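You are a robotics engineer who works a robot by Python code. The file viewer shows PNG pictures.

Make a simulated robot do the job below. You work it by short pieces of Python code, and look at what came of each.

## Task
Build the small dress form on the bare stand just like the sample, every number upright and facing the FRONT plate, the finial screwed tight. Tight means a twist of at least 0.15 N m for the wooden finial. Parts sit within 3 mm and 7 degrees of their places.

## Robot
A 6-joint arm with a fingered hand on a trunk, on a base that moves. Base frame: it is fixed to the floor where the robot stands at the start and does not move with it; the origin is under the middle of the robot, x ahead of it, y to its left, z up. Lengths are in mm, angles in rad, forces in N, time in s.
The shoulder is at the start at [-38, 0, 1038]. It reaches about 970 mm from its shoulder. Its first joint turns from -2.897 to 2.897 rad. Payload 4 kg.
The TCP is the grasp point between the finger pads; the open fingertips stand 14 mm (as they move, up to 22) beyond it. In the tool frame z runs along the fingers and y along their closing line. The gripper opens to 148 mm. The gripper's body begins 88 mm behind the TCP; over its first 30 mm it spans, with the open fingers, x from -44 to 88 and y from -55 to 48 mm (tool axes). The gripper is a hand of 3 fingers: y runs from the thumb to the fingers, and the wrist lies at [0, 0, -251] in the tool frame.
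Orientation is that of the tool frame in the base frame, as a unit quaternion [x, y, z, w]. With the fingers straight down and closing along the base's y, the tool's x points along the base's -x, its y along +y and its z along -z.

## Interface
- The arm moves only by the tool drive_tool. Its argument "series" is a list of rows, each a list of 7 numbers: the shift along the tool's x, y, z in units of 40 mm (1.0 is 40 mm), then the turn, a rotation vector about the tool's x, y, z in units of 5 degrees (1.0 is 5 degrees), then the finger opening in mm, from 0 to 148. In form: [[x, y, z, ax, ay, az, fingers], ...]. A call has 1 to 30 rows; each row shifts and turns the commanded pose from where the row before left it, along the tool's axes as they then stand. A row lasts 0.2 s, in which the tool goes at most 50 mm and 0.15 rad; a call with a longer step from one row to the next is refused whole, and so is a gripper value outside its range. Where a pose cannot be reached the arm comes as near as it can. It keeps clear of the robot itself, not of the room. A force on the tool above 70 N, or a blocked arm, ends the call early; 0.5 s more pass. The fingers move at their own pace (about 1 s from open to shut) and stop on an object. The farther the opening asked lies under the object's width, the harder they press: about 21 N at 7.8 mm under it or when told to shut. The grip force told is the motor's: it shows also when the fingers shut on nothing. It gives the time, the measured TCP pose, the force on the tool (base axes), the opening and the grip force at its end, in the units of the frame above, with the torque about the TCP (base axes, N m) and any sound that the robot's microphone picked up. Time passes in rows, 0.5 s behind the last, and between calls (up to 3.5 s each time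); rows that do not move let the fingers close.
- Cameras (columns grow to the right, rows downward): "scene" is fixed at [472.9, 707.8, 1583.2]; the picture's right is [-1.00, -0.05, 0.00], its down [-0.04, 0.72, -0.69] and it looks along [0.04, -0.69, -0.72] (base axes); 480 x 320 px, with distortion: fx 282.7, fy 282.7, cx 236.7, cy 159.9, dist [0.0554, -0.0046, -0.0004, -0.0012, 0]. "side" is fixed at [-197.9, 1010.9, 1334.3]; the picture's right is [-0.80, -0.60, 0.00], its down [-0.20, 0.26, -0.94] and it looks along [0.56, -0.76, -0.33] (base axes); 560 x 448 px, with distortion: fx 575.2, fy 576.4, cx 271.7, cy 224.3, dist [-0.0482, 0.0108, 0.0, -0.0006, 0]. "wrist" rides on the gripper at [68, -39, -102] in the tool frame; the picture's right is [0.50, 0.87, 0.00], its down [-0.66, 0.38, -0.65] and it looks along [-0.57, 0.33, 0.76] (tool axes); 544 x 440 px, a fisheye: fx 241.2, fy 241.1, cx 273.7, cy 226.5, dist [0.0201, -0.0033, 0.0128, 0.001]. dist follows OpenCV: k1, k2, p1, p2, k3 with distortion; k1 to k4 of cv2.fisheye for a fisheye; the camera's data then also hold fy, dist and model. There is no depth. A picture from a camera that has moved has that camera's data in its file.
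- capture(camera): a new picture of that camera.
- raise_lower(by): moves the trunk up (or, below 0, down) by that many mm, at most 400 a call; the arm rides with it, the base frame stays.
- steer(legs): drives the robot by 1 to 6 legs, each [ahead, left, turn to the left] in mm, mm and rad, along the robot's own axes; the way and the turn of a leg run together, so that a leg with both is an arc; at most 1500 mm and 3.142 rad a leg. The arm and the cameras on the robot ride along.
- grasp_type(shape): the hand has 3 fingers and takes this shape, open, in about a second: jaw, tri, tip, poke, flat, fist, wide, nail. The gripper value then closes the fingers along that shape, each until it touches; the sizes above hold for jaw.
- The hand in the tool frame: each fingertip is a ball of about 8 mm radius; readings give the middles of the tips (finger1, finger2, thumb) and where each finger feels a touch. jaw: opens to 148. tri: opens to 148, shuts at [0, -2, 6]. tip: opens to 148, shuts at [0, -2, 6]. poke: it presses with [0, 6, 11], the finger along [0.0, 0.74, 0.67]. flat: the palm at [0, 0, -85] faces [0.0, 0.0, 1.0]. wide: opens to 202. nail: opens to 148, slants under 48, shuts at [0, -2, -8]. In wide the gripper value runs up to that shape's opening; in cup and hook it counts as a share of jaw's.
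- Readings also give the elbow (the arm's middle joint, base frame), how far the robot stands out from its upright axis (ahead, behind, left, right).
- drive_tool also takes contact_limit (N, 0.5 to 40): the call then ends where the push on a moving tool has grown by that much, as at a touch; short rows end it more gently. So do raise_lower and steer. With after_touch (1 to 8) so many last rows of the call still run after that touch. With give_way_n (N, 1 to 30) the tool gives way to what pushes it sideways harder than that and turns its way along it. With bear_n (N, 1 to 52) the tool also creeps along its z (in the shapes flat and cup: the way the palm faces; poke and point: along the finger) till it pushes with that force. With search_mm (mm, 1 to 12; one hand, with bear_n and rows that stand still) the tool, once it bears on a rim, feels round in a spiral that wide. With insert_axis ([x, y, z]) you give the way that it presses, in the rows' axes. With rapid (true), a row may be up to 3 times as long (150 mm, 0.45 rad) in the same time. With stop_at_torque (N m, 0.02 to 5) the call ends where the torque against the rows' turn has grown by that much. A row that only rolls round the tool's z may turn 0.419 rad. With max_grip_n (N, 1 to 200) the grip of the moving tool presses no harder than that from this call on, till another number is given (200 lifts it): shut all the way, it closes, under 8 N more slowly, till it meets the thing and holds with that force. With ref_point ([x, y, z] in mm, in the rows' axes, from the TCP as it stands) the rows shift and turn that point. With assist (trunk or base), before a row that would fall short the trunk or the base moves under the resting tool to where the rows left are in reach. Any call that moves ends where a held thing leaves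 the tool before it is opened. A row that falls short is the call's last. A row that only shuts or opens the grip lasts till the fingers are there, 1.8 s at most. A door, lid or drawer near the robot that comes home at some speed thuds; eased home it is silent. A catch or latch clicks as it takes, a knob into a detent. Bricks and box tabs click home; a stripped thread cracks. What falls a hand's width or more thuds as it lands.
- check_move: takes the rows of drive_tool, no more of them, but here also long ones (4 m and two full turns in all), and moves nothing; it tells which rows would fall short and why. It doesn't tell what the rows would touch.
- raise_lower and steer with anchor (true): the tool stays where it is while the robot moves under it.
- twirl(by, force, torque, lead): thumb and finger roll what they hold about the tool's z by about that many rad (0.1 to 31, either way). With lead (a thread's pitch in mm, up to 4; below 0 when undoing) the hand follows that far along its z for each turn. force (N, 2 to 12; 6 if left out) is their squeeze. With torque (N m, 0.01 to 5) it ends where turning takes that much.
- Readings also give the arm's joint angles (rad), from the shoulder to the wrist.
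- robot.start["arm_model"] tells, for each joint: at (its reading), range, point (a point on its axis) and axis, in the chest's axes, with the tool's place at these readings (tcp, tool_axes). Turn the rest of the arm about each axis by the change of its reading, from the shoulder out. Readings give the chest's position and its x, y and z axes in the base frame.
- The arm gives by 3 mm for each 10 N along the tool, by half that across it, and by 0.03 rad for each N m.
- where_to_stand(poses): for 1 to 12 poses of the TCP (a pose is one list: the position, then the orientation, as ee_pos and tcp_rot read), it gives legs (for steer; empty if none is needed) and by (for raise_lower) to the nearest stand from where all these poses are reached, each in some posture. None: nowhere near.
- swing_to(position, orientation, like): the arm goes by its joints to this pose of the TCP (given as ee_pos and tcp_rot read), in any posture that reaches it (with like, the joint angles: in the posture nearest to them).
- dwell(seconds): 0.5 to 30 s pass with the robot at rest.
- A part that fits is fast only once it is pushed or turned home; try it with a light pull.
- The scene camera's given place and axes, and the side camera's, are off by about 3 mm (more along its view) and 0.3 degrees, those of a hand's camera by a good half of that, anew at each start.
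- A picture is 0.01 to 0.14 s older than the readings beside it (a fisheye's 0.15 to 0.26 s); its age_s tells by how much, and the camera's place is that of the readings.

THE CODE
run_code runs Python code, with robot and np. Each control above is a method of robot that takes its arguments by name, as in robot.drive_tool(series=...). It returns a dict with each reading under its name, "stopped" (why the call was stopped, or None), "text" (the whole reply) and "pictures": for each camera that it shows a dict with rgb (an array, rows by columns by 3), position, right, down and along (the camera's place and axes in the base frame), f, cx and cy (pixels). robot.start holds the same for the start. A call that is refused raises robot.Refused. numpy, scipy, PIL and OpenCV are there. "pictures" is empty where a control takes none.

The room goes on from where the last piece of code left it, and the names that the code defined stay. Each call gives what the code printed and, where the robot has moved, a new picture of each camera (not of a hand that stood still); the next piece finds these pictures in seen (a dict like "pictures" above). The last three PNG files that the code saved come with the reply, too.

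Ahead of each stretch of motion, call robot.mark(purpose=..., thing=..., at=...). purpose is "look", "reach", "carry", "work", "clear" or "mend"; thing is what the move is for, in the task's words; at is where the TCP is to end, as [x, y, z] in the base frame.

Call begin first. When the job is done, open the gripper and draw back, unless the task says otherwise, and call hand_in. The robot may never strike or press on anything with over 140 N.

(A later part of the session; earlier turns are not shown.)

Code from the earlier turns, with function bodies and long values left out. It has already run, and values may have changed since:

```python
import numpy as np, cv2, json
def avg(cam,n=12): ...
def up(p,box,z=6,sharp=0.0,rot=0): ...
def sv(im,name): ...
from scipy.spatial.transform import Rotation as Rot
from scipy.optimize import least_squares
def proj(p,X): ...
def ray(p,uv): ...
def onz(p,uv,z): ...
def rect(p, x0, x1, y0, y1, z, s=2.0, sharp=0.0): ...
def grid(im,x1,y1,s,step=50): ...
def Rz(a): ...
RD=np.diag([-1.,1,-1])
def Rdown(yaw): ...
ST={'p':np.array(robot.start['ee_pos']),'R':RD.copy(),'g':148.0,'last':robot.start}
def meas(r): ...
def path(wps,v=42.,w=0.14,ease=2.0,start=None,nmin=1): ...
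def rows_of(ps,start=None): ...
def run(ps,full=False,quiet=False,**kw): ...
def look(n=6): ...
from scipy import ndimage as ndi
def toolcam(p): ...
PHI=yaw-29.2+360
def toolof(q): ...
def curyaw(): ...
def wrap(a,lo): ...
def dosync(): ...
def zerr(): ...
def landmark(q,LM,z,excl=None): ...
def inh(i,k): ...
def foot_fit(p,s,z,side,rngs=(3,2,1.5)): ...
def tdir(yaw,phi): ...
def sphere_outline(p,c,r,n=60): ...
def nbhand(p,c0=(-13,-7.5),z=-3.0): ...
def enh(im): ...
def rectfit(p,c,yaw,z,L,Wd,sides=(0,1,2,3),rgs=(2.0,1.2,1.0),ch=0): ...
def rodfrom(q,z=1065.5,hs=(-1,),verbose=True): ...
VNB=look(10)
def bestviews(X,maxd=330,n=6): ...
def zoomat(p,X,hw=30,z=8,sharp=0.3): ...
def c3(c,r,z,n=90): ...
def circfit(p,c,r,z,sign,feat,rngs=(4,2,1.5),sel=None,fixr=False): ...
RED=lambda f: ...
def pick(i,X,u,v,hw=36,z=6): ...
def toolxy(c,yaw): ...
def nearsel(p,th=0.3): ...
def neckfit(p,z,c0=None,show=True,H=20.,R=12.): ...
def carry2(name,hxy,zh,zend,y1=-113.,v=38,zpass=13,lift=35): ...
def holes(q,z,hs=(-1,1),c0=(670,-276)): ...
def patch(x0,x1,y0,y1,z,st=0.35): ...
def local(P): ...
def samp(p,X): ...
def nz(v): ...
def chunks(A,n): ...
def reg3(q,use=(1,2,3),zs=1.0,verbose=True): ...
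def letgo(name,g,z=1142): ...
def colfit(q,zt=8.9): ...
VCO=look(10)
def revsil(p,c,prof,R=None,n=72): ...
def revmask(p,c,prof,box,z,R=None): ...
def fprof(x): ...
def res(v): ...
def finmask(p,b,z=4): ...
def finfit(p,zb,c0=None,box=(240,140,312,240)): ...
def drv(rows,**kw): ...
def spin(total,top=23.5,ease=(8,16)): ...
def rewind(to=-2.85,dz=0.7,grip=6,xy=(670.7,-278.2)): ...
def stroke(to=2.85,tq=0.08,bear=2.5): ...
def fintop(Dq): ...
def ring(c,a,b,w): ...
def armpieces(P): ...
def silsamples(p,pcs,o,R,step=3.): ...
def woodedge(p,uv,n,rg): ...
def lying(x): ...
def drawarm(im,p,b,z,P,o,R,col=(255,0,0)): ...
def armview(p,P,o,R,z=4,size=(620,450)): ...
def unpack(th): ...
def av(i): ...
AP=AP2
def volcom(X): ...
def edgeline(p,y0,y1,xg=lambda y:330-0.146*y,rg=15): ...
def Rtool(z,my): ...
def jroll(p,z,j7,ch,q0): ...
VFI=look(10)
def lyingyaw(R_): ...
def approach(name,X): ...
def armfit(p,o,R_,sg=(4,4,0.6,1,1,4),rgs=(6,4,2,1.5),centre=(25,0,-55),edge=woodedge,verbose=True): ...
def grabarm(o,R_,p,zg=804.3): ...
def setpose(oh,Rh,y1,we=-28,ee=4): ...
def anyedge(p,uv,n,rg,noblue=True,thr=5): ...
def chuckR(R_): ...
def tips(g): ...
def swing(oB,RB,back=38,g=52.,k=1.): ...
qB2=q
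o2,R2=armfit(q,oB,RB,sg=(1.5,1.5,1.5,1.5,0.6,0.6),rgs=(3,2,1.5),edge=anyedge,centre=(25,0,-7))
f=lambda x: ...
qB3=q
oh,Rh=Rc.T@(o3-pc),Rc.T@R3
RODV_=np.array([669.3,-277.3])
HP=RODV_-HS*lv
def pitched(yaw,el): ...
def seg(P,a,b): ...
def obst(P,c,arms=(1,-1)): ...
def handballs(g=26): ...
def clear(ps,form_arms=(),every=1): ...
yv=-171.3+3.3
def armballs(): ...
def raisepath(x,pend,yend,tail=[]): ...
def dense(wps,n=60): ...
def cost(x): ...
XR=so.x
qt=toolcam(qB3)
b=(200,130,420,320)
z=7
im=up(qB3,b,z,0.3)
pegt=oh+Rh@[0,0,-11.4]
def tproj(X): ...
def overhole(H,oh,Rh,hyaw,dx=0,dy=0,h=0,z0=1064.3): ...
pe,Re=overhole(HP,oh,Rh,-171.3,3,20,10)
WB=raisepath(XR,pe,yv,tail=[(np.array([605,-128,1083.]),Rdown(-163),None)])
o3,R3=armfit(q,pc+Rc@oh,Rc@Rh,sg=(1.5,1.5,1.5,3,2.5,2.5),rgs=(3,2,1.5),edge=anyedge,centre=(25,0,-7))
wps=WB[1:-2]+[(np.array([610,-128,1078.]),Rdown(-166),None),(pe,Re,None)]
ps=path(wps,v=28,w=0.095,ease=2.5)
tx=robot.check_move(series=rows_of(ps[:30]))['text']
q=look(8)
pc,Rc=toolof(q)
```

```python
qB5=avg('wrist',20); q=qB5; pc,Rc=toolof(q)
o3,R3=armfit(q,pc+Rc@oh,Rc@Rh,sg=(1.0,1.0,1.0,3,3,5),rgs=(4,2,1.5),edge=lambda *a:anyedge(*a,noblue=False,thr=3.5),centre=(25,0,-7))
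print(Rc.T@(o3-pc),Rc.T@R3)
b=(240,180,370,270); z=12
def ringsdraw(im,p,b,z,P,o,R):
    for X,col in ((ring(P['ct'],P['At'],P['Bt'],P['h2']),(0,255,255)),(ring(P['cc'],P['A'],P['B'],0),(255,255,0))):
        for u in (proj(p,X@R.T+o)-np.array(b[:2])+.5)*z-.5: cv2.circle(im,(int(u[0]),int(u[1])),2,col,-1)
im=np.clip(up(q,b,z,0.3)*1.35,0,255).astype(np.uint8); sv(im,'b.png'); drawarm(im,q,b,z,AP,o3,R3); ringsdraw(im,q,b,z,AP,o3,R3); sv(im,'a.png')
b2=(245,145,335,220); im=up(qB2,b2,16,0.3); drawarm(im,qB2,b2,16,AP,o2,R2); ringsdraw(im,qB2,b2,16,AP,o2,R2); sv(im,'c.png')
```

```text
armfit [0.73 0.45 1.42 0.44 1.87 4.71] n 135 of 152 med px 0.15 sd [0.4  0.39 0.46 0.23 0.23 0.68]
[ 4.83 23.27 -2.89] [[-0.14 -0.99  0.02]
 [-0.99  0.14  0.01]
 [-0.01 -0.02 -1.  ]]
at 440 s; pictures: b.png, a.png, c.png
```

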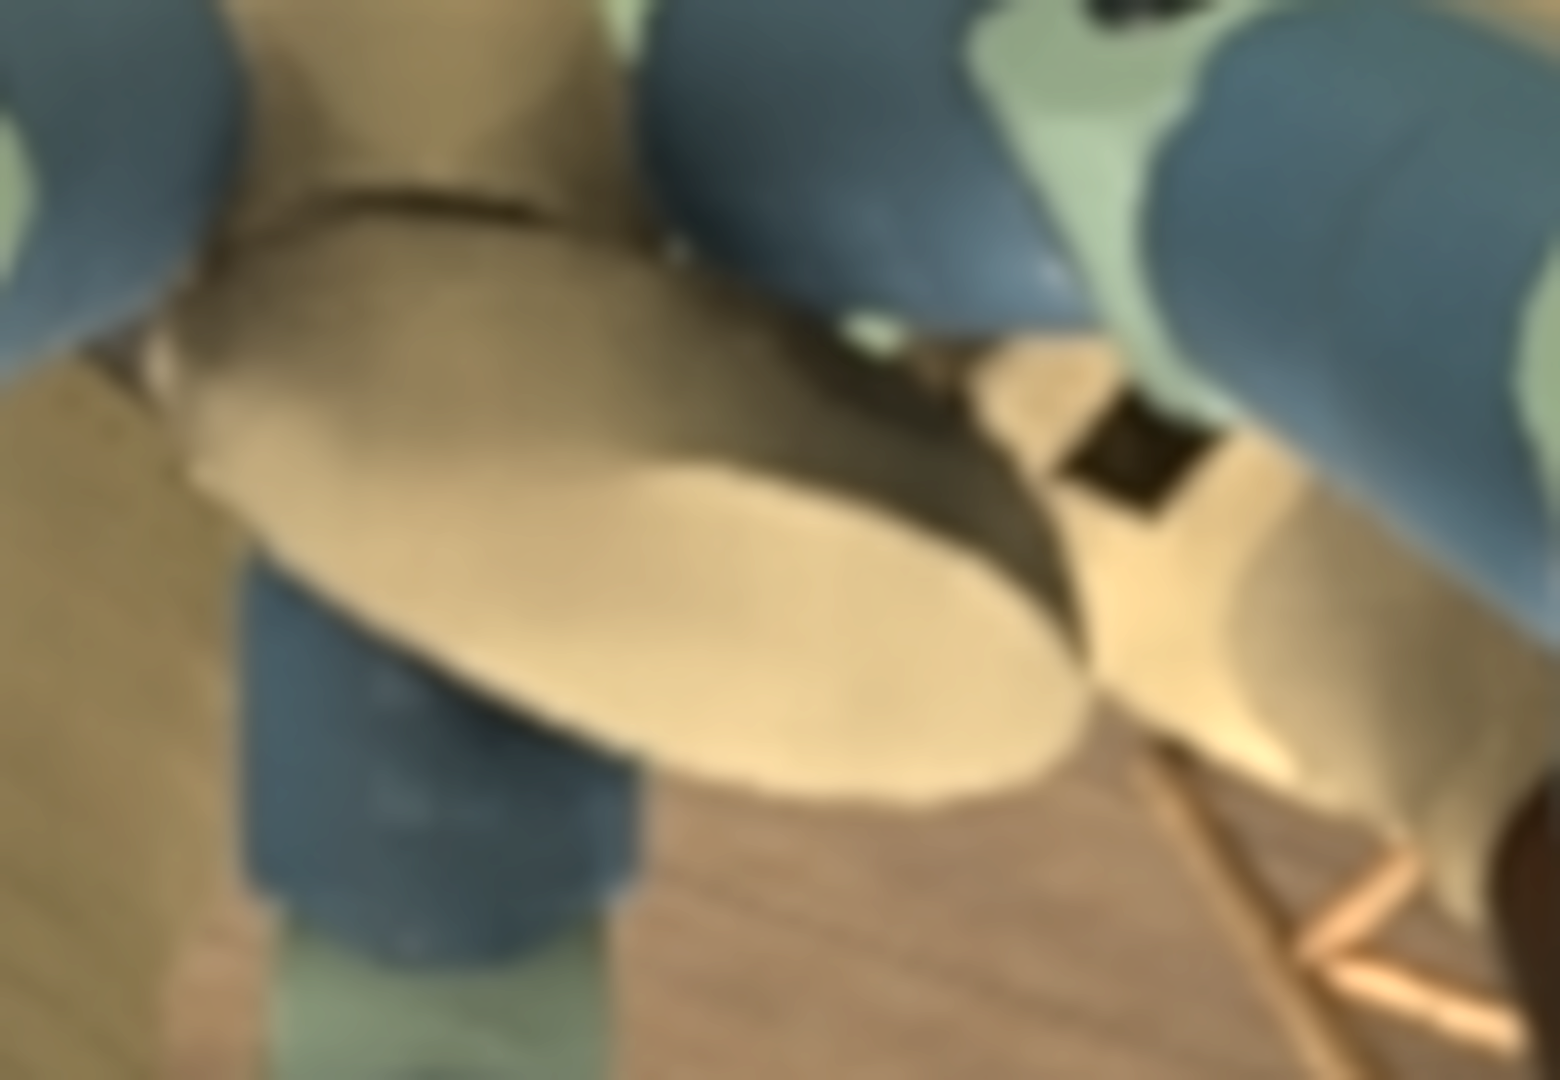

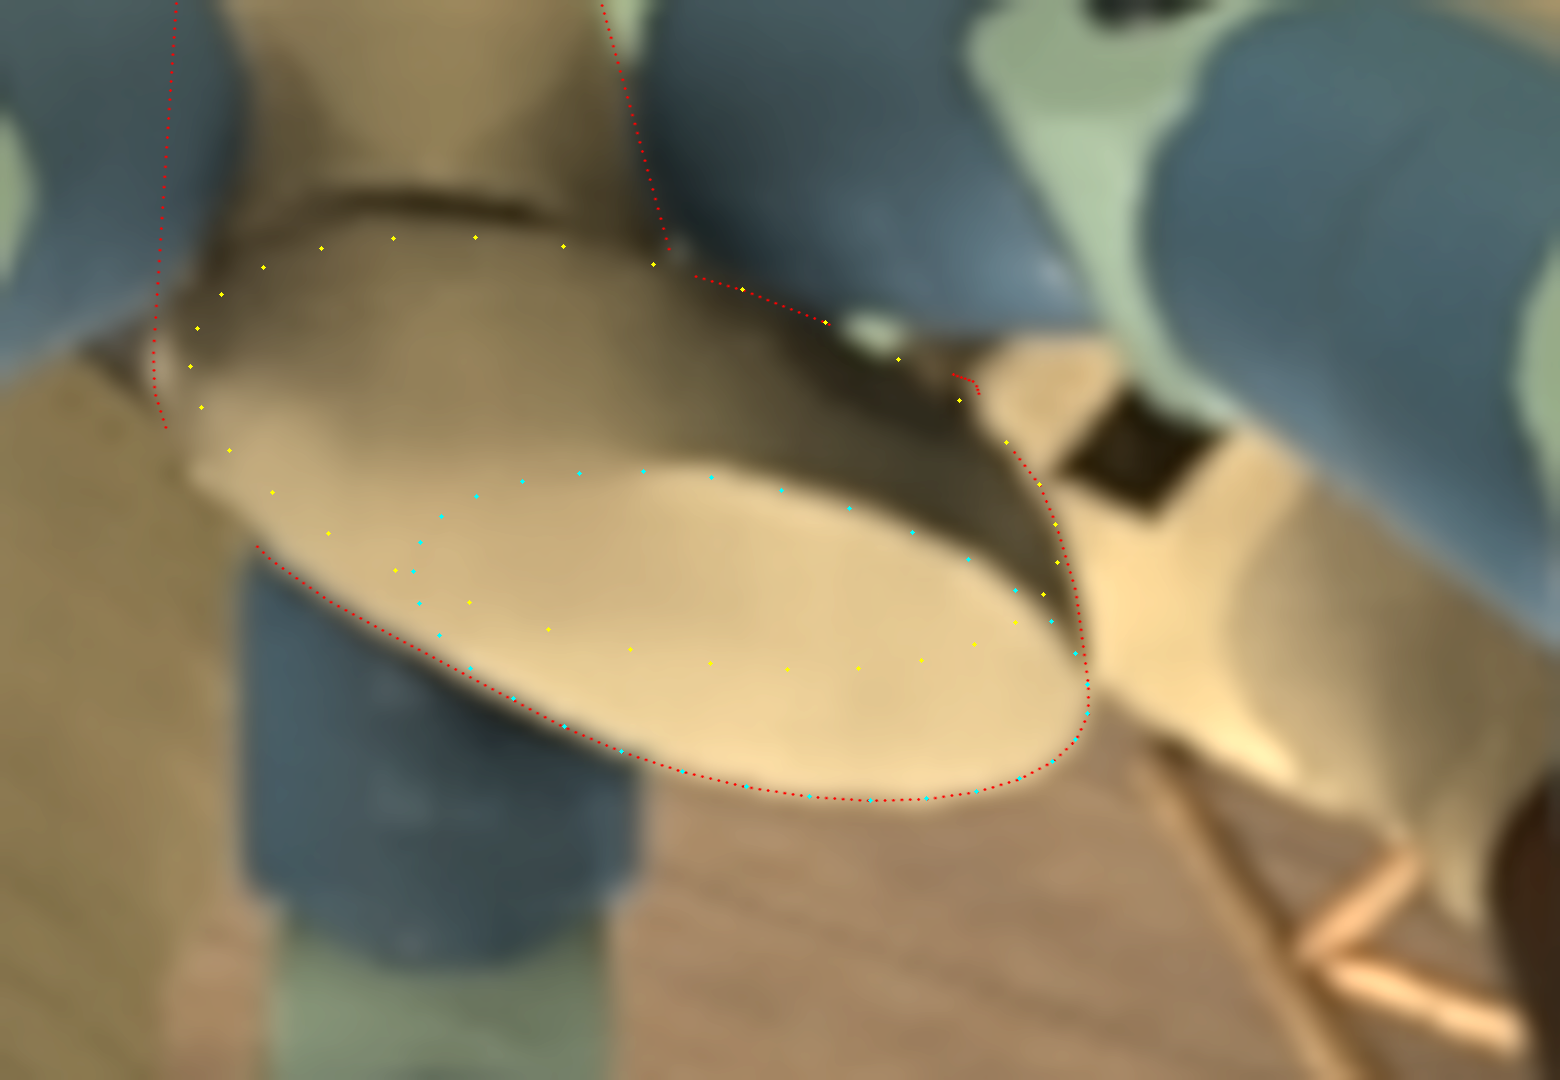

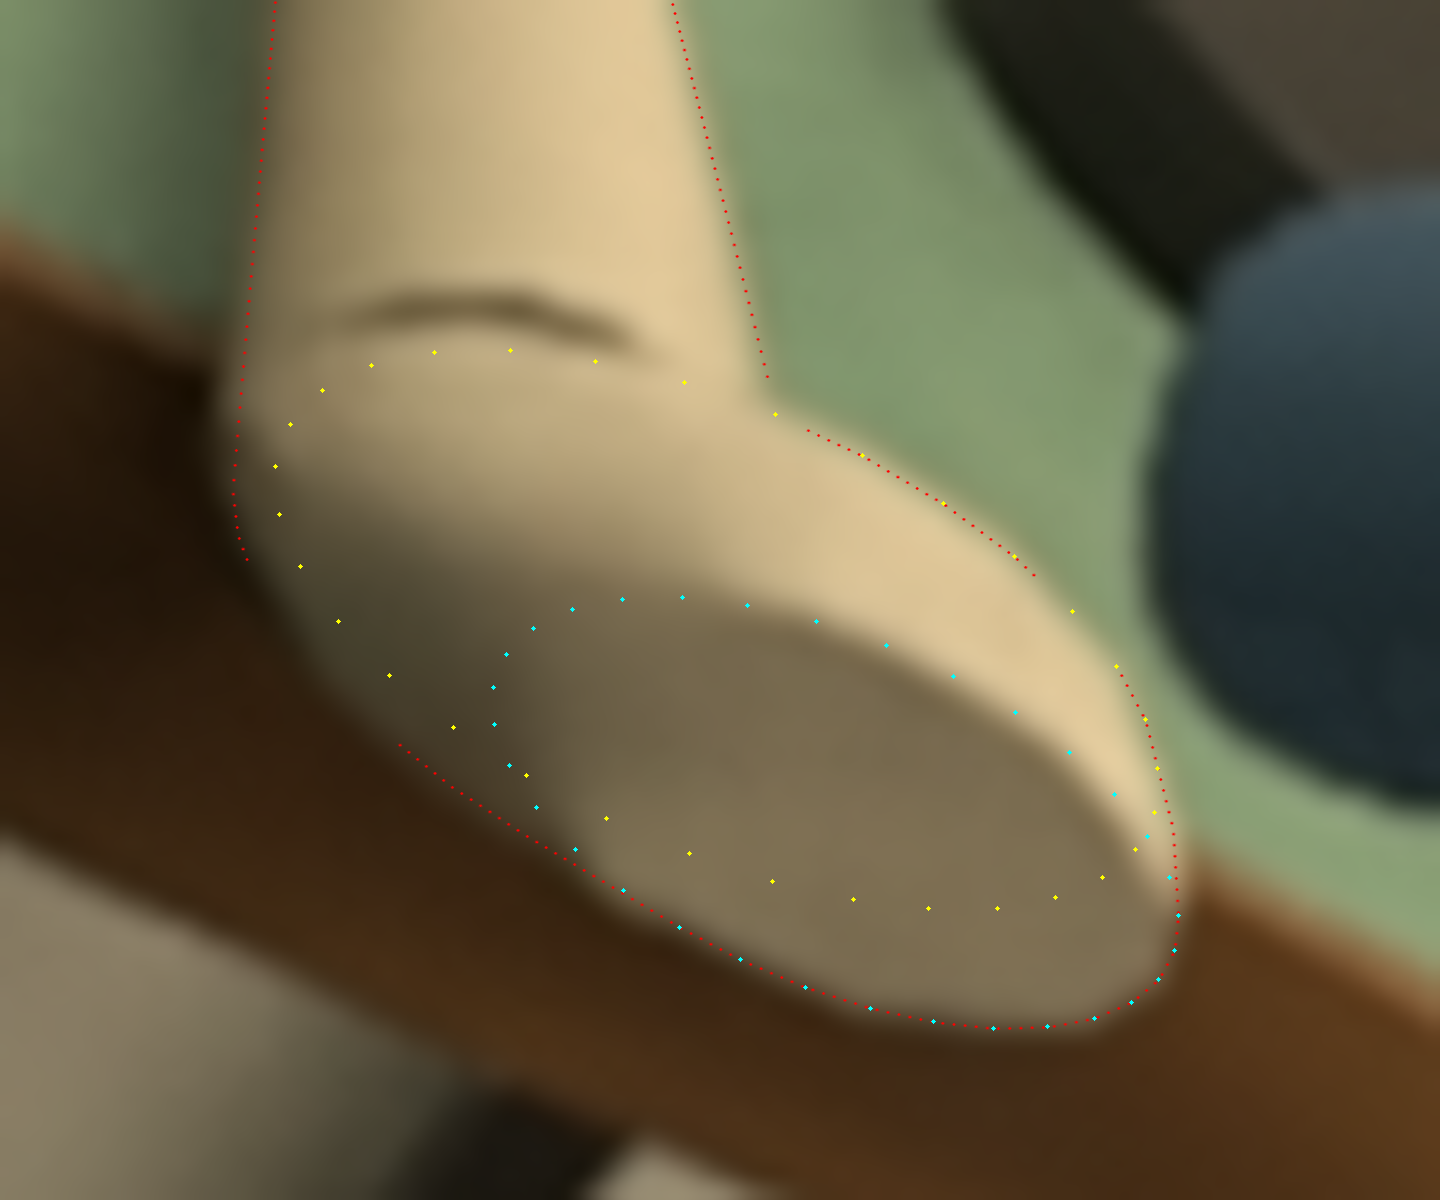

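```python
oh,Rh=Rc.T@(o3-pc),Rc.T@R3; Z0=1064.3
print('tool readings',meas(ST['last'])[0],ST['p'],pc, np.degrees(Rot.from_matrix(Rc@ST['R'].T).as_rotvec()))
print('VFI',holes(VFI,Z0,c0=RODV_+[0,0]),'VNB',holes(VNB,Z0,c0=RODV_),'VCO',holes(VCO,Z0,c0=RODV_))
ims=[]
for p in (VFI,qB5):
    im=rect(p,645,695,-285,-225,Z0,s=14); im=grid(im,695,-225,14,10); ims.append(im)
sv(np.hstack(ims),'a.png')
```

```text
tool readings [ 659.2 -198.2 1084. ] [ 659.95 -197.76 1084.38] [ 658.8  -198.48 1084.18] [-0.09  0.01 -0.05]
VFI [[ 663.61 -242.51    7.08    6.96]
 [ 674.87 -315.28    7.16    6.96]] VNB [[ 663.53 -241.55    7.2     7.2 ]
 [ 674.76 -313.12    7.28    6.96]] VCO [[ 664.13 -240.99    7.2     7.28]
 [ 673.47 -310.08    5.92    6.24]]
at 440 s; pictures: a.png
```

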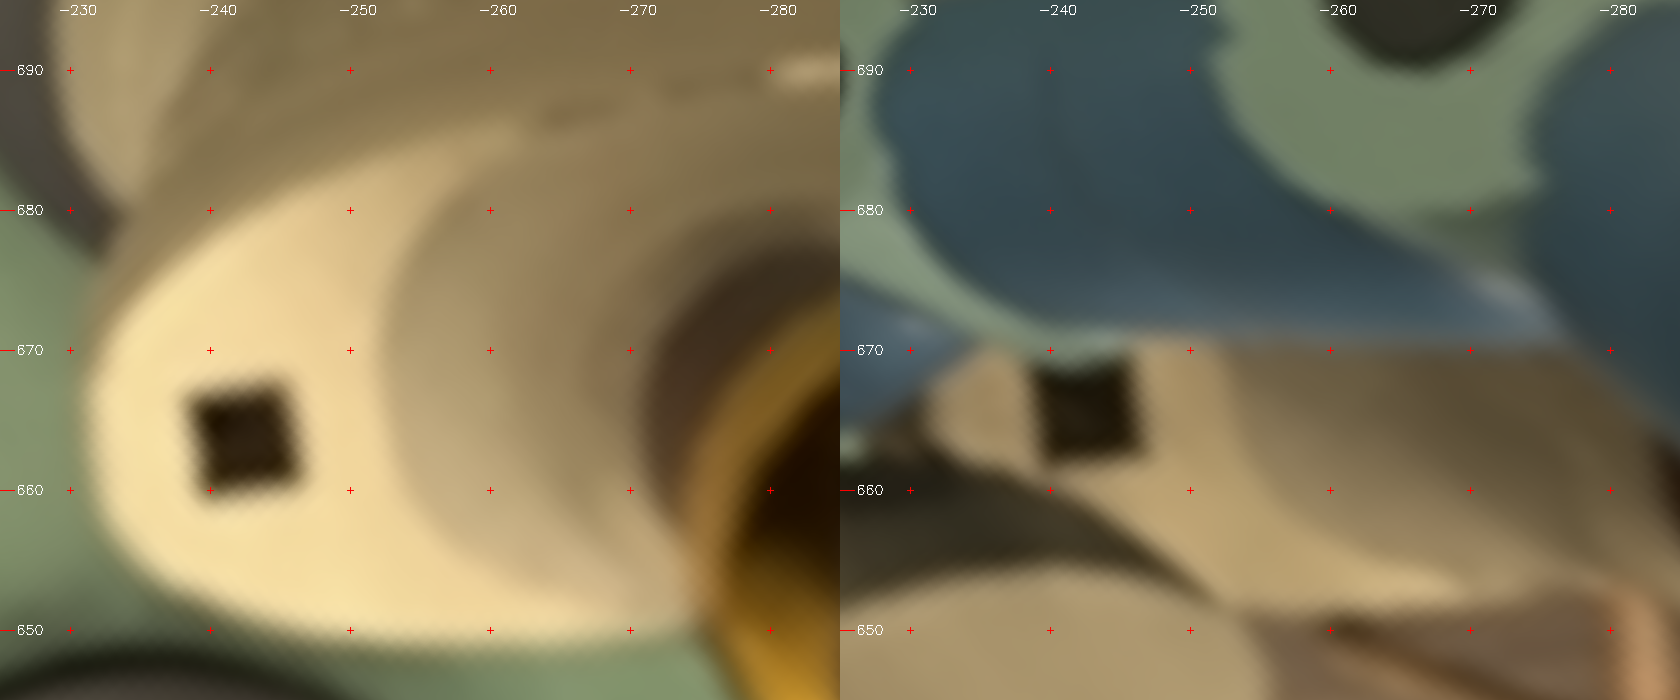

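```python
c_,w_,l_,e_=rectfit(qB5,np.array([665.8,-242.5]),PHI,Z0,7.1,7.1,sides=(0,2,3),rgs=(1.2,1.0)); print(c_,w_,l_,e_)
HB=np.array([665.8,-242.5])+Rz(PHI)[:2,:2]@[e_[0]-3.55,(e_[2]+e_[3])/2]; print('hole',HB)
def cmd_for(pt,Rt,q,k=1.0):
    """commanded pose for a tool pose given in the frame of picture q"""
    pc,Rc=toolof(q); return pt+k*(ST['p']-pc),Rt@Rc.T@ST['R']
pt,Rt=overhole(HB,oh,Rh,-171.3,1.5,1.3,3.5); p1,R1=cmd_for(pt,Rt,qB5); print(p1,np.degrees(Rot.from_matrix(R1@ST['R'].T).as_rotvec()))
ps=path([(p1+[-0.3,4,3],R1,None),(p1,R1,None)],v=7,w=0.04); clear(ps)
r=run(ps+[ps[-1]],contact_limit=2.5); dosync(); q=qB6=avg('wrist',16); pc,Rc=toolof(q); print(pc,ST['p'],pt)
sv(np.clip(up(q,(220,160,400,310),8,0.3)*1.3,0,255).astype(np.uint8),'a.png')
```

```text
[ 665.72 -242.53] 7.260000000000002 7.140000000000003 [ 3.71 -3.55  3.59 -3.55]
hole [ 665.64 -242.54]
[ 663.06 -217.12 1076.22] [-0.37 -1.84 -4.67]
0 [ 661. -200. 1084.] sample hand 101 arm 129 | form hand 24 arm 23 | foot z 955
1 [ 662. -205. 1083.] sample hand 100 arm 130 | form hand 19 arm 17 | foot z 954
2 [ 662. -211. 1080.] sample hand 98 arm 131 | form hand 13 arm 12 | foot z 952
3 [ 663. -215. 1078.] sample hand 97 arm 131 | form hand 7 arm 7 | foot z 949
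4 [ 663. -217. 1076.] sample hand 96 arm 131 | form hand 5 arm 5 | foot z 947
t 440.9 stop: None | pos [ 662.9 -217.1 1074.8] err [-0.16  0.02 -1.42] rot err deg [ 0.1  -0.16  0.14]
   F [0.0, -0.8, -0.5] T [0.0, -0.01, -0.05] w 26.4 gf 9.3 tips [[15.7, 9.3, 5.1], [-15.5, 10.1, 4.7], [0.3, -18.3, 4.7]] q [0.56, 0.379, 0.0, 1.307, 0.103, 1.29, 0.979]
    {'touch': [[10.6, 6.9, 5.3], [-10.3, 9.2, 4.6], [-1.6, -12.3, 4.8]], "joints allow a turn about the tool's z of": [1.92, -3.84]}
sync 14 [ 0.12 -0.05 -0.38] [-0.03  0.01  0.01] rms 0.25
[ 663.05 -217.97 1074.89] [ 663.18 -217.17 1075.83] [ 661.92 -217.84 1076.02]
at 441 s; pictures: scene, wrist, side, a.png
```

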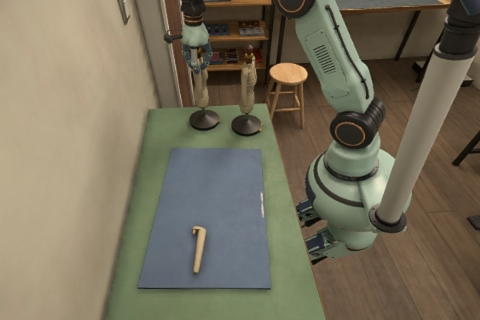

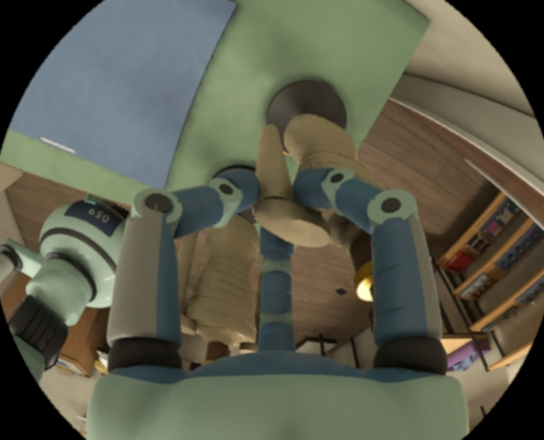

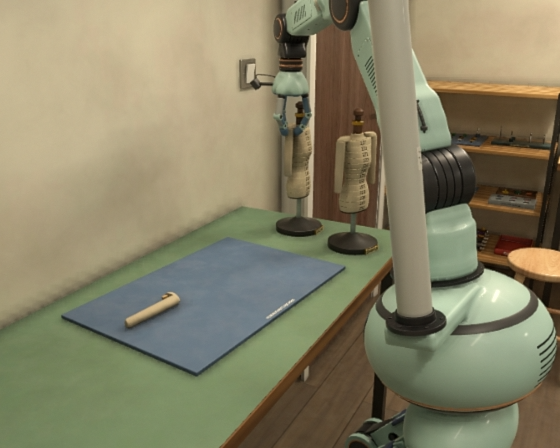

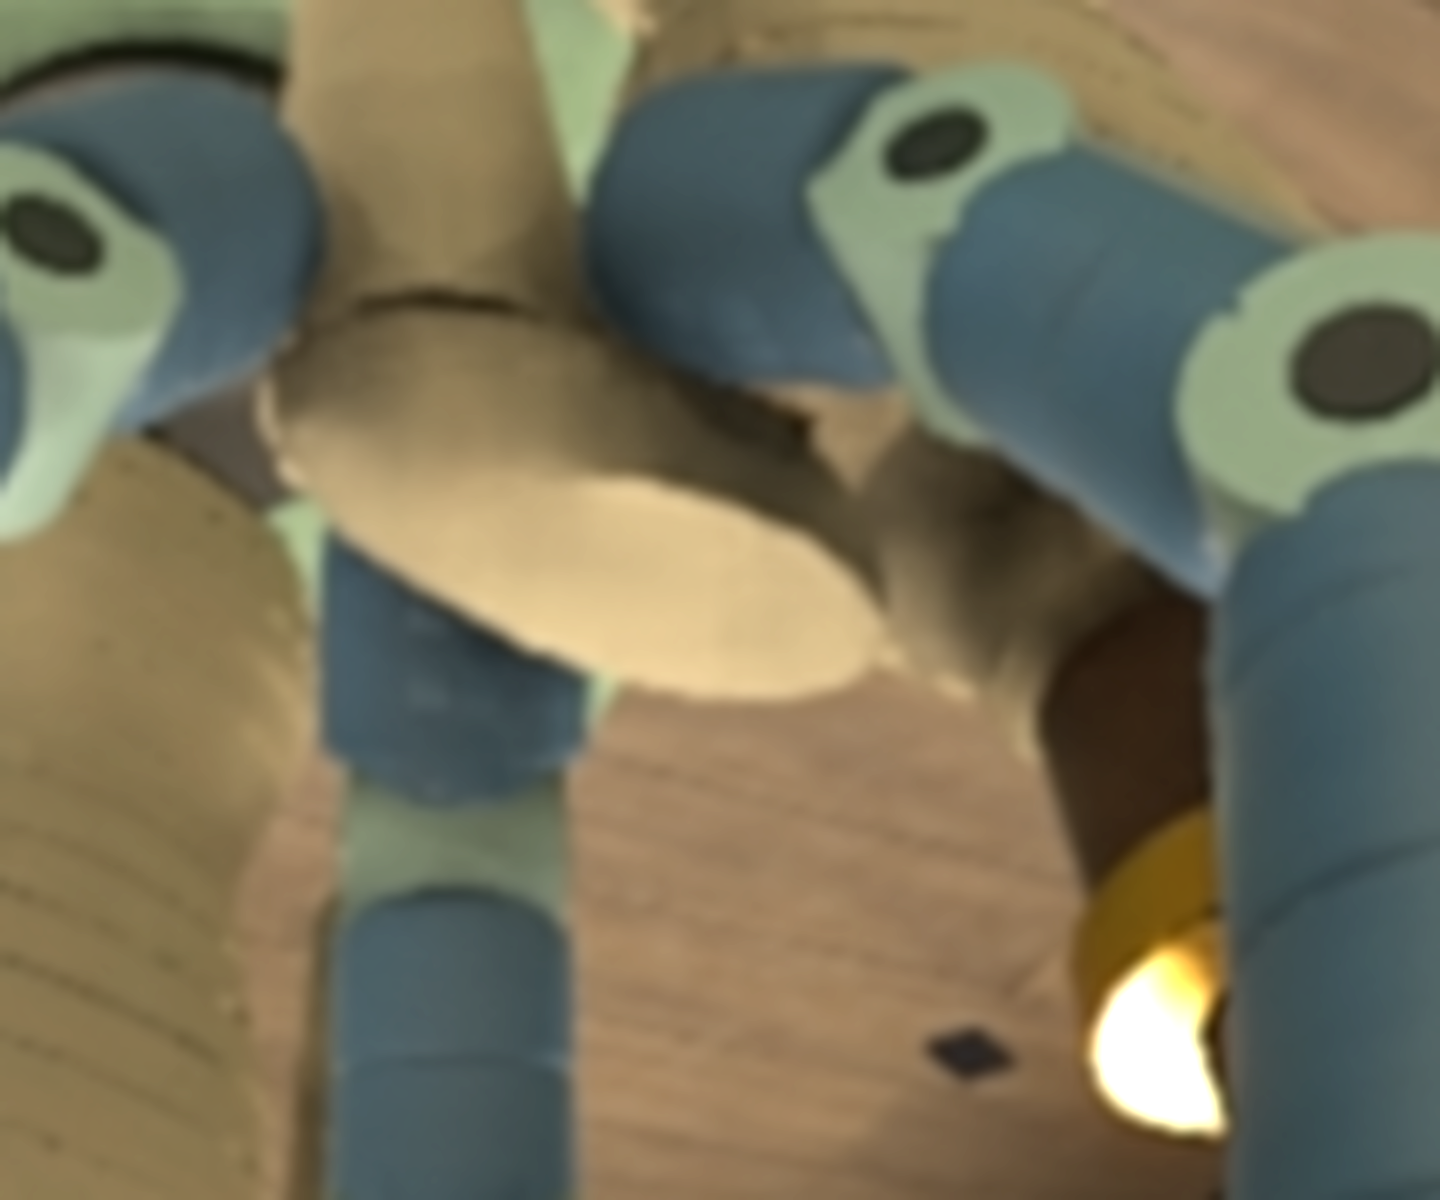

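```python
def handmask(p):
    """True where the picture shows the room, not the hand or the held arm"""
    m=np.zeros((440,544),np.uint8); cv2.circle(m,(274,226),262,1,-1)
    for poly in ([(80,440),(84,365),(104,340),(108,250),(124,205),(133,186),(200,178),(215,168),(245,163),(252,140),(266,119),(282,124),(294,168),(345,162),(360,175),(400,182),(420,200),(432,260),(448,335),(470,380),(474,440)],):
        cv2.fillPoly(m,[np.array(poly)],0)
    for poly in ([(186,243),(228,232),(250,216),(256,232),(256,346),(186,358)],[(298,252),(335,250),(335,222),(314,212),(330,211),(368,238),(368,355),(298,345)]):
        cv2.fillPoly(m,[np.array(poly)],1)
    m[:4]=0; return m
MK=handmask(qB6); im=up(qB6,(0,0,544,440),3,0.2); im=(im*(0.45+0.55*cv2.resize(MK,None,fx=3,fy=3,interpolation=0))[...,None]).astype(np.uint8); sv(im,'b.png')
o3,R3=armfit(q,pc+Rc@oh,Rc@Rh,sg=(.3,.3,.3,1,1,3),rgs=(2,1.5),edge=lambda *a:anyedge(*a,noblue=False,thr=3.5),centre=(25,0,-7)); print(Rc.T@(o3-pc),oh,'peg tip',o3+R3@[0,0,-11.4])
ims=[]
for p in (qB5,qB6):
    im=np.clip(rect(p,645,685,-285,-230,Z0,s=16)*1.4,0,255).astype(np.uint8); im=grid(im,685,-230,16,5); ims.append(im)
sv(np.hstack(ims),'a.png')
```

```text
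armfit [-0.01  0.1   0.02 -0.34 -0.7  -1.09] n 131 of 152 med px 0.13 sd [0.19 0.18 0.22 0.15 0.17 0.7 ]
[ 4.28 23.19 -3.12] [ 4.83 23.27 -2.89] peg tip [ 667.73 -241.1  1066.79]
at 441 s; pictures: b.png, a.png
```

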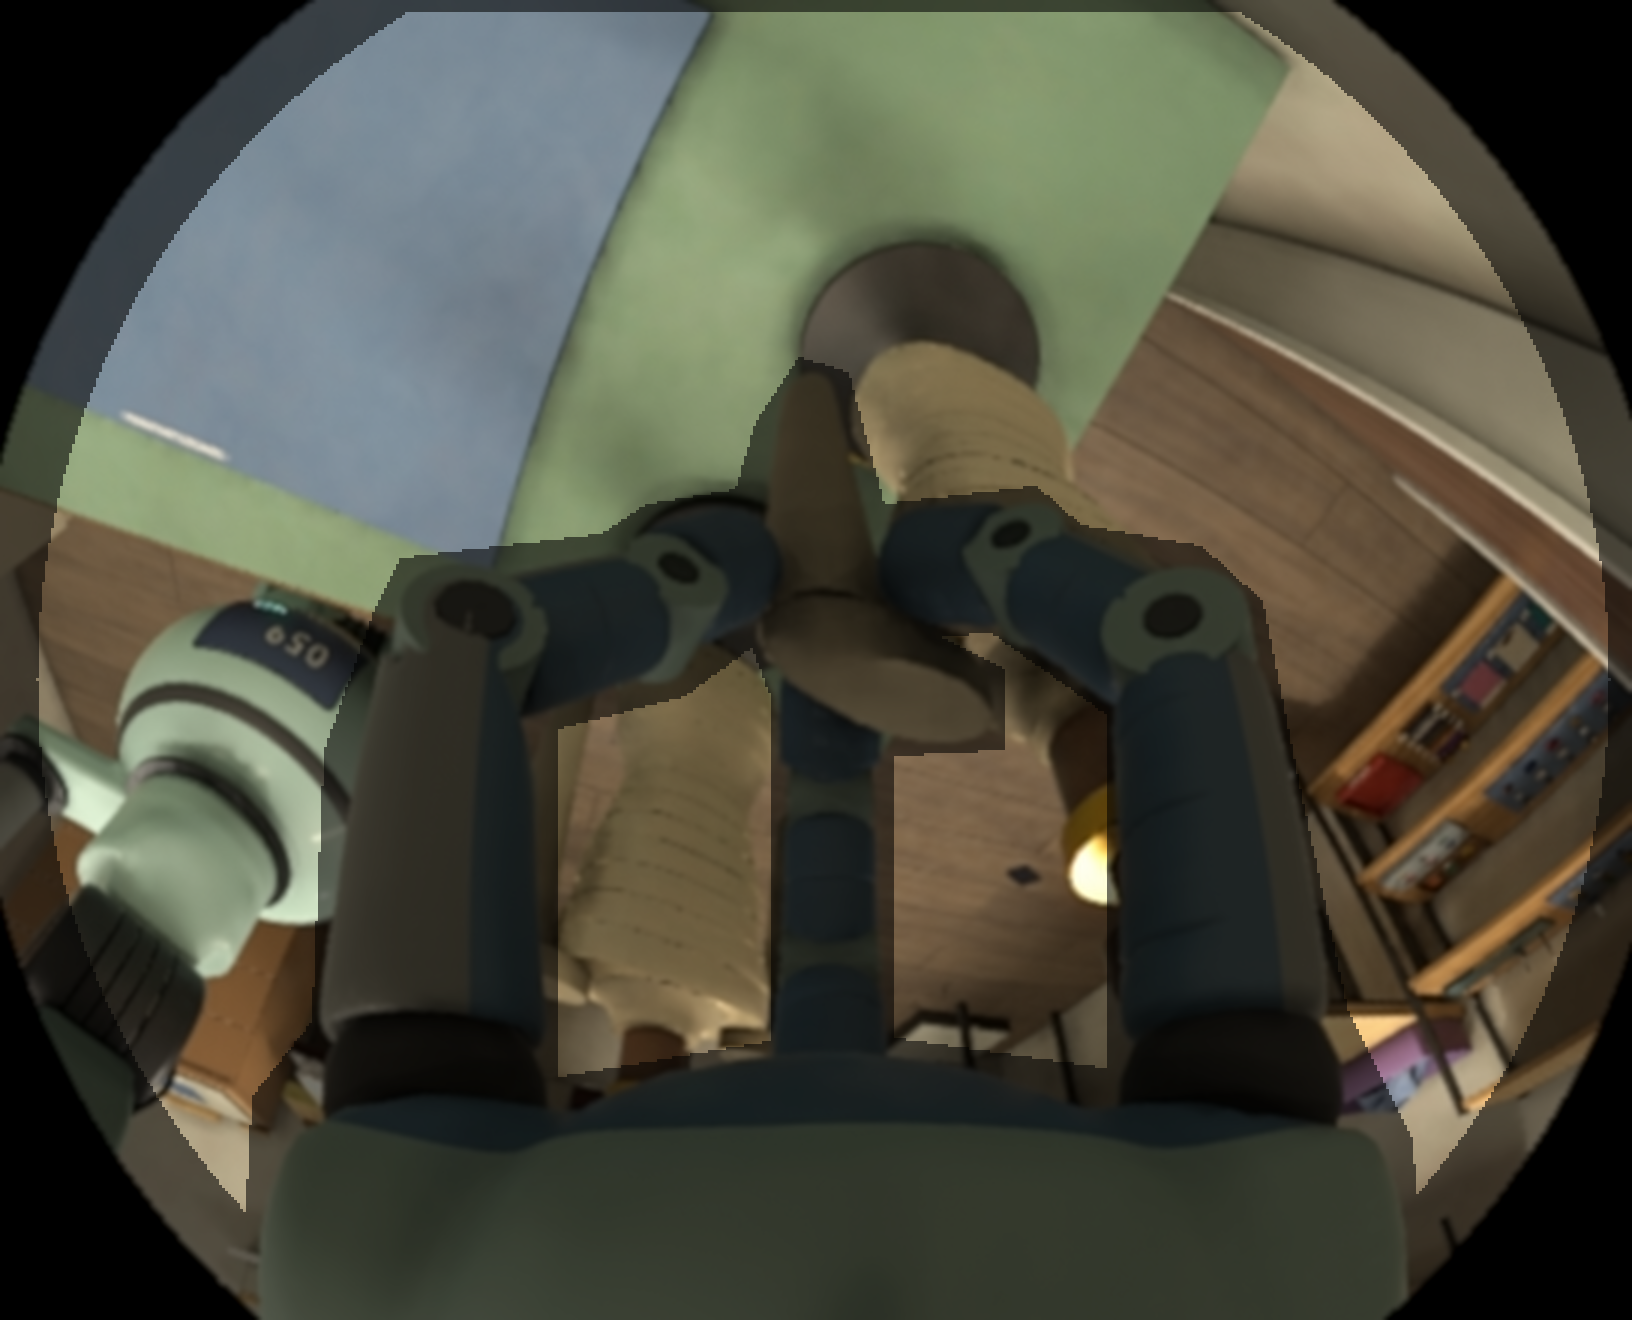

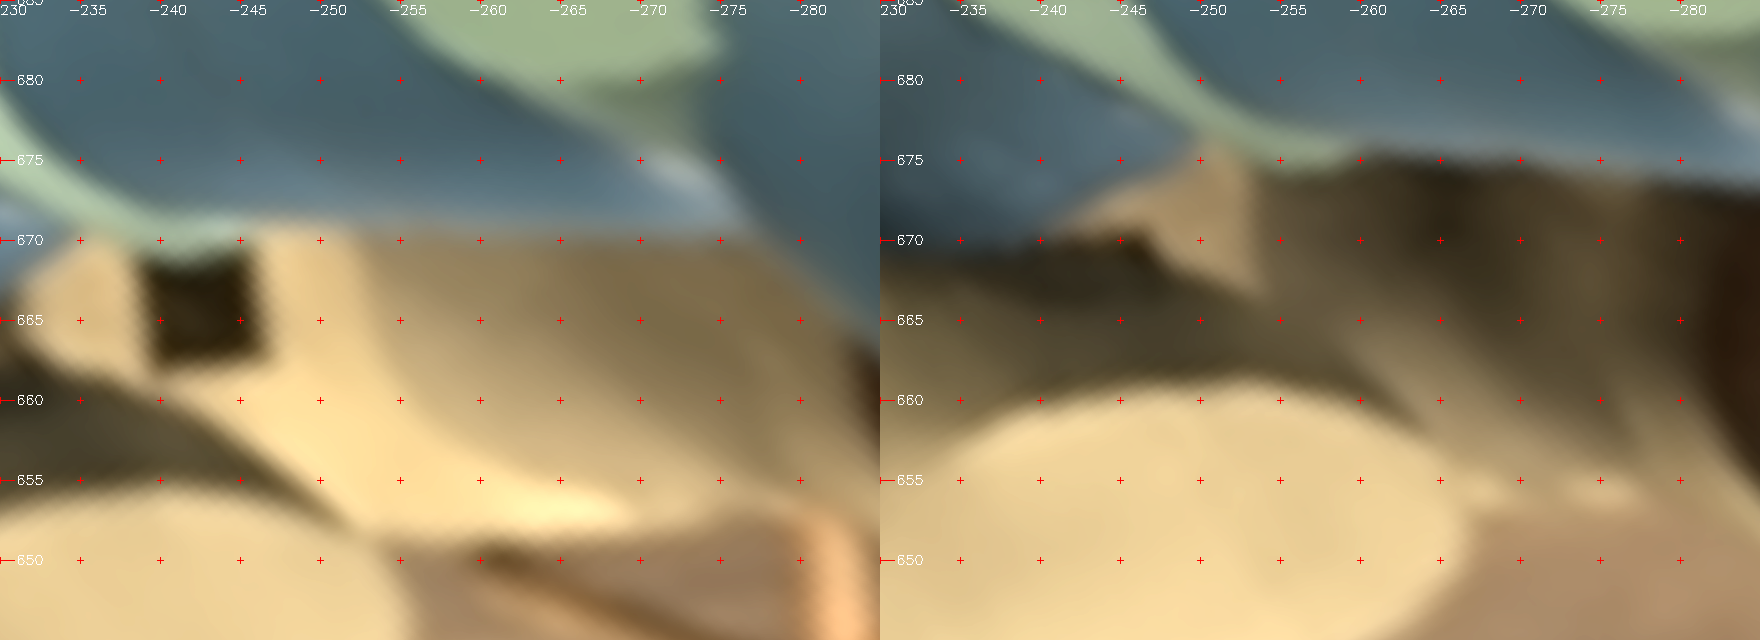

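```python
def patch(c,z,r,n=11,ax=None):
    g=np.linspace(-1,1,n); U,V=np.meshgrid(g,g); ax=np.eye(2)*r if ax is None else np.array(ax,float)
    return np.c_[np.array(c)+U.ravel()[:,None]*ax[0]+V.ravel()[:,None]*ax[1],np.full(n*n,z)]
def sampc(p,X):
    uv=proj(p,X); return np.stack([ndi.map_coordinates(p['f32'][...,c],[uv[:,1],uv[:,0]],order=3,prefilter=False) for c in range(3)],-1)
def nzc(v): v=v-v.mean(0); return (v/np.linalg.norm(v)).ravel()
def moved(q,x):
    u=dict(q); u['position']=q['position']+x[:3]; M=Rot.from_rotvec(np.radians(x[3:])).as_matrix()
    for k in ('right','down','along'): u[k]=M@q[k]
    return u
def seenin(p,X,M):
    uv=proj(p,X).round().astype(int)
    return uv.min()>=0 and uv[:,0].max()<544 and uv[:,1].max()<440 and M[uv[:,1],uv[:,0]].all()
def autop(ref,q,z,pix,r,minstd=6):
    out=[]
    for uv in pix:
        X=patch(onz(ref,np.array(uv,float),z)[:2],z,r)
        if seenin(ref,X,MK) and seenin(q,X,MK) and sampc(ref,X).std(0).mean()>minstd: out.append(X)
    return out
def reg6(q,ref,G,wt=None,sp=1.0,sr=0.15):
    rf=[nzc(sampc(ref,g)) for g in G]; wt=wt or [1]*len(G)
    def f(x): u=moved(q,x); return np.concatenate([(nzc(sampc(u,g))-r_)*w_ for g,r_,w_ in zip(G,rf,wt)]+[x[:3]/sp*0.02,x[3:]/sr*0.02])
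    so=least_squares(f,np.zeros(6),jac='3-point',diff_step=None); u=moved(q,so.x)
    print('reg6',so.x,'per patch',np.array([np.linalg.norm(nzc(sampc(u,g))-r_) for g,r_ in zip(G,rf)]).round(2)); return u
def tablepatches(ref,q):
    G=[]
    for c,z in ((np.array([x,-105+(x-420)*0.033]),789.) for x in (470,540,610,680)): G.append(patch(c,z,11))
    for a in range(0,360,30): G.append(patch(RODV_+66*np.array([np.cos(np.radians(a)),np.sin(np.radians(a))]),801.,9))
    return [g for g in G if seenin(ref,g,MK) and seenin(q,g,MK)]
Gt=tablepatches(qB5,qB6)+autop(qB5,qB6,782.,[(430,68),(415,92),(402,114),(40,160),(80,175)],12)+autop(qB5,qB6,789.,[(52,118),(78,130)],14)
Gf=autop(qB5,qB6,0.,[(330,290)],70,3)
Gs=[patch((668.7,-252.6),Z0,0,ax=[[1.5,0],[0,2.5]]),patch((652.2,-274),Z0,0,ax=[[2.2,0],[0,2.0]])]
print(len(Gt),len(Gf))
for G,wt in ((Gt+Gf,None),(Gt+Gf+Gs[:1],[1]*len(Gt+Gf)+[2])):
    u=reg6(qB6,qB5,G,wt); pcu,Rcu=toolof(u); ohn,Rhn=Rc.T@(o3-pc),Rc.T@R3; tip=pcu+Rcu@(ohn+Rhn@[0,0,-11.4]); d=tip-u['position']; print('tip',tip,'on plane',(tip+d*(Z0-tip[2])/d[2])[:2],'hole',HB)
ims=[]
for p in (qB5,u):
    im=np.clip(rect(p,648,678,-280,-235,Z0,s=20)*1.4,0,255).astype(np.uint8); im=grid(im,678,-235,20,5)
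    sq=np.array([[1,1],[1,-1],[-1,-1],[-1,1]])*3.55@Rz(PHI)[:2,:2].T+HB; cv2.polylines(im,[np.c_[(-235-sq[:,1])*20,(678-sq[:,0])*20].astype(np.int32)],True,(0,255,0),1,cv2.LINE_AA); ims.append(im)
sv(np.hstack(ims),'a.png')
```

```text
16 1
reg6 [ 0.22  3.21  1.7  -0.18  0.03  0.02] per patch [0.07 0.1  0.16 0.21 0.18 0.17 0.1  0.21 0.67 0.18 0.11 0.2  0.16 0.26 0.09 0.05 0.14]
tip [ 667.93 -238.28 1068.72] on plane [ 665.57 -240.81] hole [ 665.64 -242.54]
reg6 [-0.07  2.92  2.19 -0.15 -0.03  0.  ] per patch [0.07 0.1  0.16 0.22 0.19 0.17 0.12 0.23 0.67 0.2  0.13 0.21 0.14 0.26 0.1  0.05 0.16 0.3 ]
tip [ 667.72 -238.49 1069.11] on plane [ 665.16 -241.23] hole [ 665.64 -242.54]
at 441 s; pictures: a.png
```

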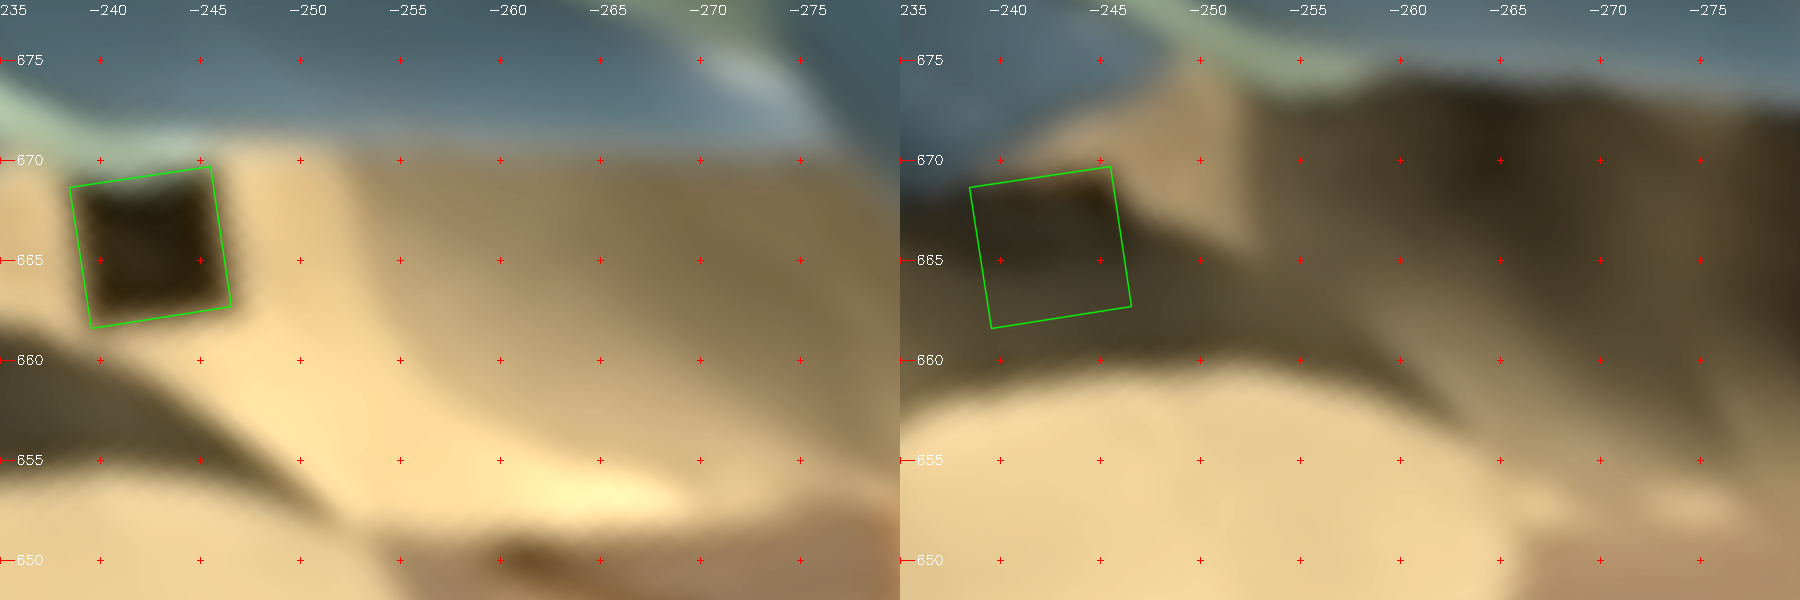

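```python
def farp(ref,q,pix,dist,r=9,n=11):
    out=[]
    for uv in pix:
        g=np.linspace(-r,r,n); U,V=np.meshgrid(g,g); rr=ray(ref,np.c_[uv[0]+U.ravel(),uv[1]+V.ravel()]); X=ref['position']+rr*dist
        if seenin(ref,X,MK) and seenin(q,X,MK): out.append(X)
    return out
Gt2=[g for i,g in enumerate(Gt) if i!=8]
Gfar=farp(qB5,qB6,[(478,255),(470,290),(500,225),(490,318)],1900)
Gf2=Gf+autop(qB5,qB6,0.,[(455,165),(440,150)],70,2)
print(len(Gfar),len(Gf2))
for G,wt in ((Gt2+Gf2,None),(Gt2+Gf2+Gfar,None),(Gt2+Gf2+Gfar+Gs,[1]*len(Gt2+Gf2+Gfar)+[2,1]),(Gf2+Gfar+Gs,[1]*len(Gf2+Gfar)+[2,1])):
    u=reg6(qB6,qB5,G,wt); pcu,Rcu=toolof(u); tip=pcu+Rcu@(ohn+Rhn@[0,0,-11.4]); d=tip-u['position']; print('tip',tip,'on plane',(tip+d*(Z0-tip[2])/d[2])[:2],'hole',HB)
```

```text
4 3
reg6 [ 1.69  2.38  1.19 -0.09  0.19 -0.04] per patch [0.08 0.1  0.14 0.2  0.21 0.2  0.1  0.24 0.15 0.14 0.21 0.21 0.25 0.1  0.06 0.11 0.25 0.19]
tip [ 669.02 -238.86 1068.28] on plane [ 666.88 -241.12] hole [ 665.64 -242.54]
reg6 [ 1.7   2.42  1.26 -0.1   0.19 -0.05] per patch [0.09 0.1  0.15 0.2  0.21 0.2  0.1  0.24 0.16 0.14 0.21 0.2  0.26 0.1  0.07 0.13 0.24 0.18 0.28 0.13 0.11 0.08]
tip [ 669.01 -238.82 1068.35] on plane [ 666.84 -241.13] hole [ 665.64 -242.54]
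reg6 [ 0.75  2.75  1.11 -0.12  0.11 -0.05] per patch [0.09 0.11 0.16 0.21 0.17 0.17 0.1  0.21 0.19 0.08 0.23 0.24 0.33 0.11 0.08 0.06 0.26 0.22 0.28 0.13 0.13 0.08 0.38 0.49]
tip [ 668.22 -238.55 1068.15] on plane [ 666.17 -240.74] hole [ 665.64 -242.54]
reg6 [-2.33 -0.62 -3.69 -0.2   0.09  0.03] per patch [0.14 0.25 0.13 0.27 0.14 0.1  0.1  0.32 0.46]
tip [ 665.26 -242.13 1063.41] on plane [ 665.74 -241.62] hole [ 665.64 -242.54]
at 441 s; pictures: none, as the robot has not moved
```

```python
p0=ST['p'].copy(); R0=ST['R']
D=[(-0.1,-1.2,-0.3),(-0.6,-2.0,-1.3),(-1.2,-2.55,-2.3),(-1.6,-2.95,-3.3)]+[(-1.6,-2.95,-z) for z in np.arange(4.4,16.5,1.2)]
ps=[(p0+d,R0,ST['g']) for d in D]
r=run(ps,contact_limit=2.2); dosync(); print(ST['p']-p0); q=qB7=avg('wrist',12); pc,Rc=toolof(q); print(pc,ST['p'])
o3,R3=armfit(q,pc+Rc@ohn,Rc@Rhn,sg=(.5,.5,.8,2,2,3),rgs=(3,2,1.5),edge=lambda *a:anyedge(*a,noblue=False,thr=3.5),centre=(25,0,-7)); print(Rc.T@(o3-pc),ohn,'peg tip',o3+R3@[0,0,-11.4],R3)
sv(np.clip(up(q,(220,110,400,290),8,0.3)*1.3,0,255).astype(np.uint8),'a.png')
```

```text
t 443.0 stop: stopped in row 8: the force on the tool changed by as much as was asked; the commanded pose now lies on the row's line, as far along as the tool got | pos [ 661.4 -219.6 1071.3] err [-0.18  0.52 11.87] rot err deg [ 0.13 -0.17  0.12]
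   F [0.6, 1.6, -0.9] T [0.02, -0.05, 0.03] w 26.0 gf 9.5 tips [[15.5, 8.3, 3.8], [-14.2, 9.0, 4.5], [-0.1, -18.2, 4.5]] q [0.565, 0.384, 0.0, 1.312, 0.103, 1.281, 0.972]
    {'touch': [[10.7, 6.0, 3.8], [-10.0, 8.4, 4.6], [-1.1, -12.9, 5.4]], "joints allow a turn about the tool's z of": [1.92, -3.84], 'stopped in row 8': "the force on the tool changed by as much as was asked; the commanded pose now lies on the row's line, as far along as the tool got"}
sync 14 [ 0.21 -0.44 -0.24] [-0.11  0.15 -0.13] rms 0.29
[-1.57 -2.87 -4.78]
[ 660.48 -221.1  1070.78] [ 661.61 -220.04 1071.06]
  armfit [-0.38  0.55 -0.16 -1.59 -0.7   1.23] n 133 of 157 med px 0.13 sd [0.29 0.24 0.36 0.17 0.2  0.68]
[ 4.36 22.36 -3.69] [ 4.28 23.19 -3.12] peg tip [ 665.36 -243.72 1063.28] [[-0.16 -0.99 -0.03]
 [ 0.99 -0.16  0.03]
 [-0.03 -0.02  1.  ]]
at 443 s; pictures: scene, wrist, side, a.png
```

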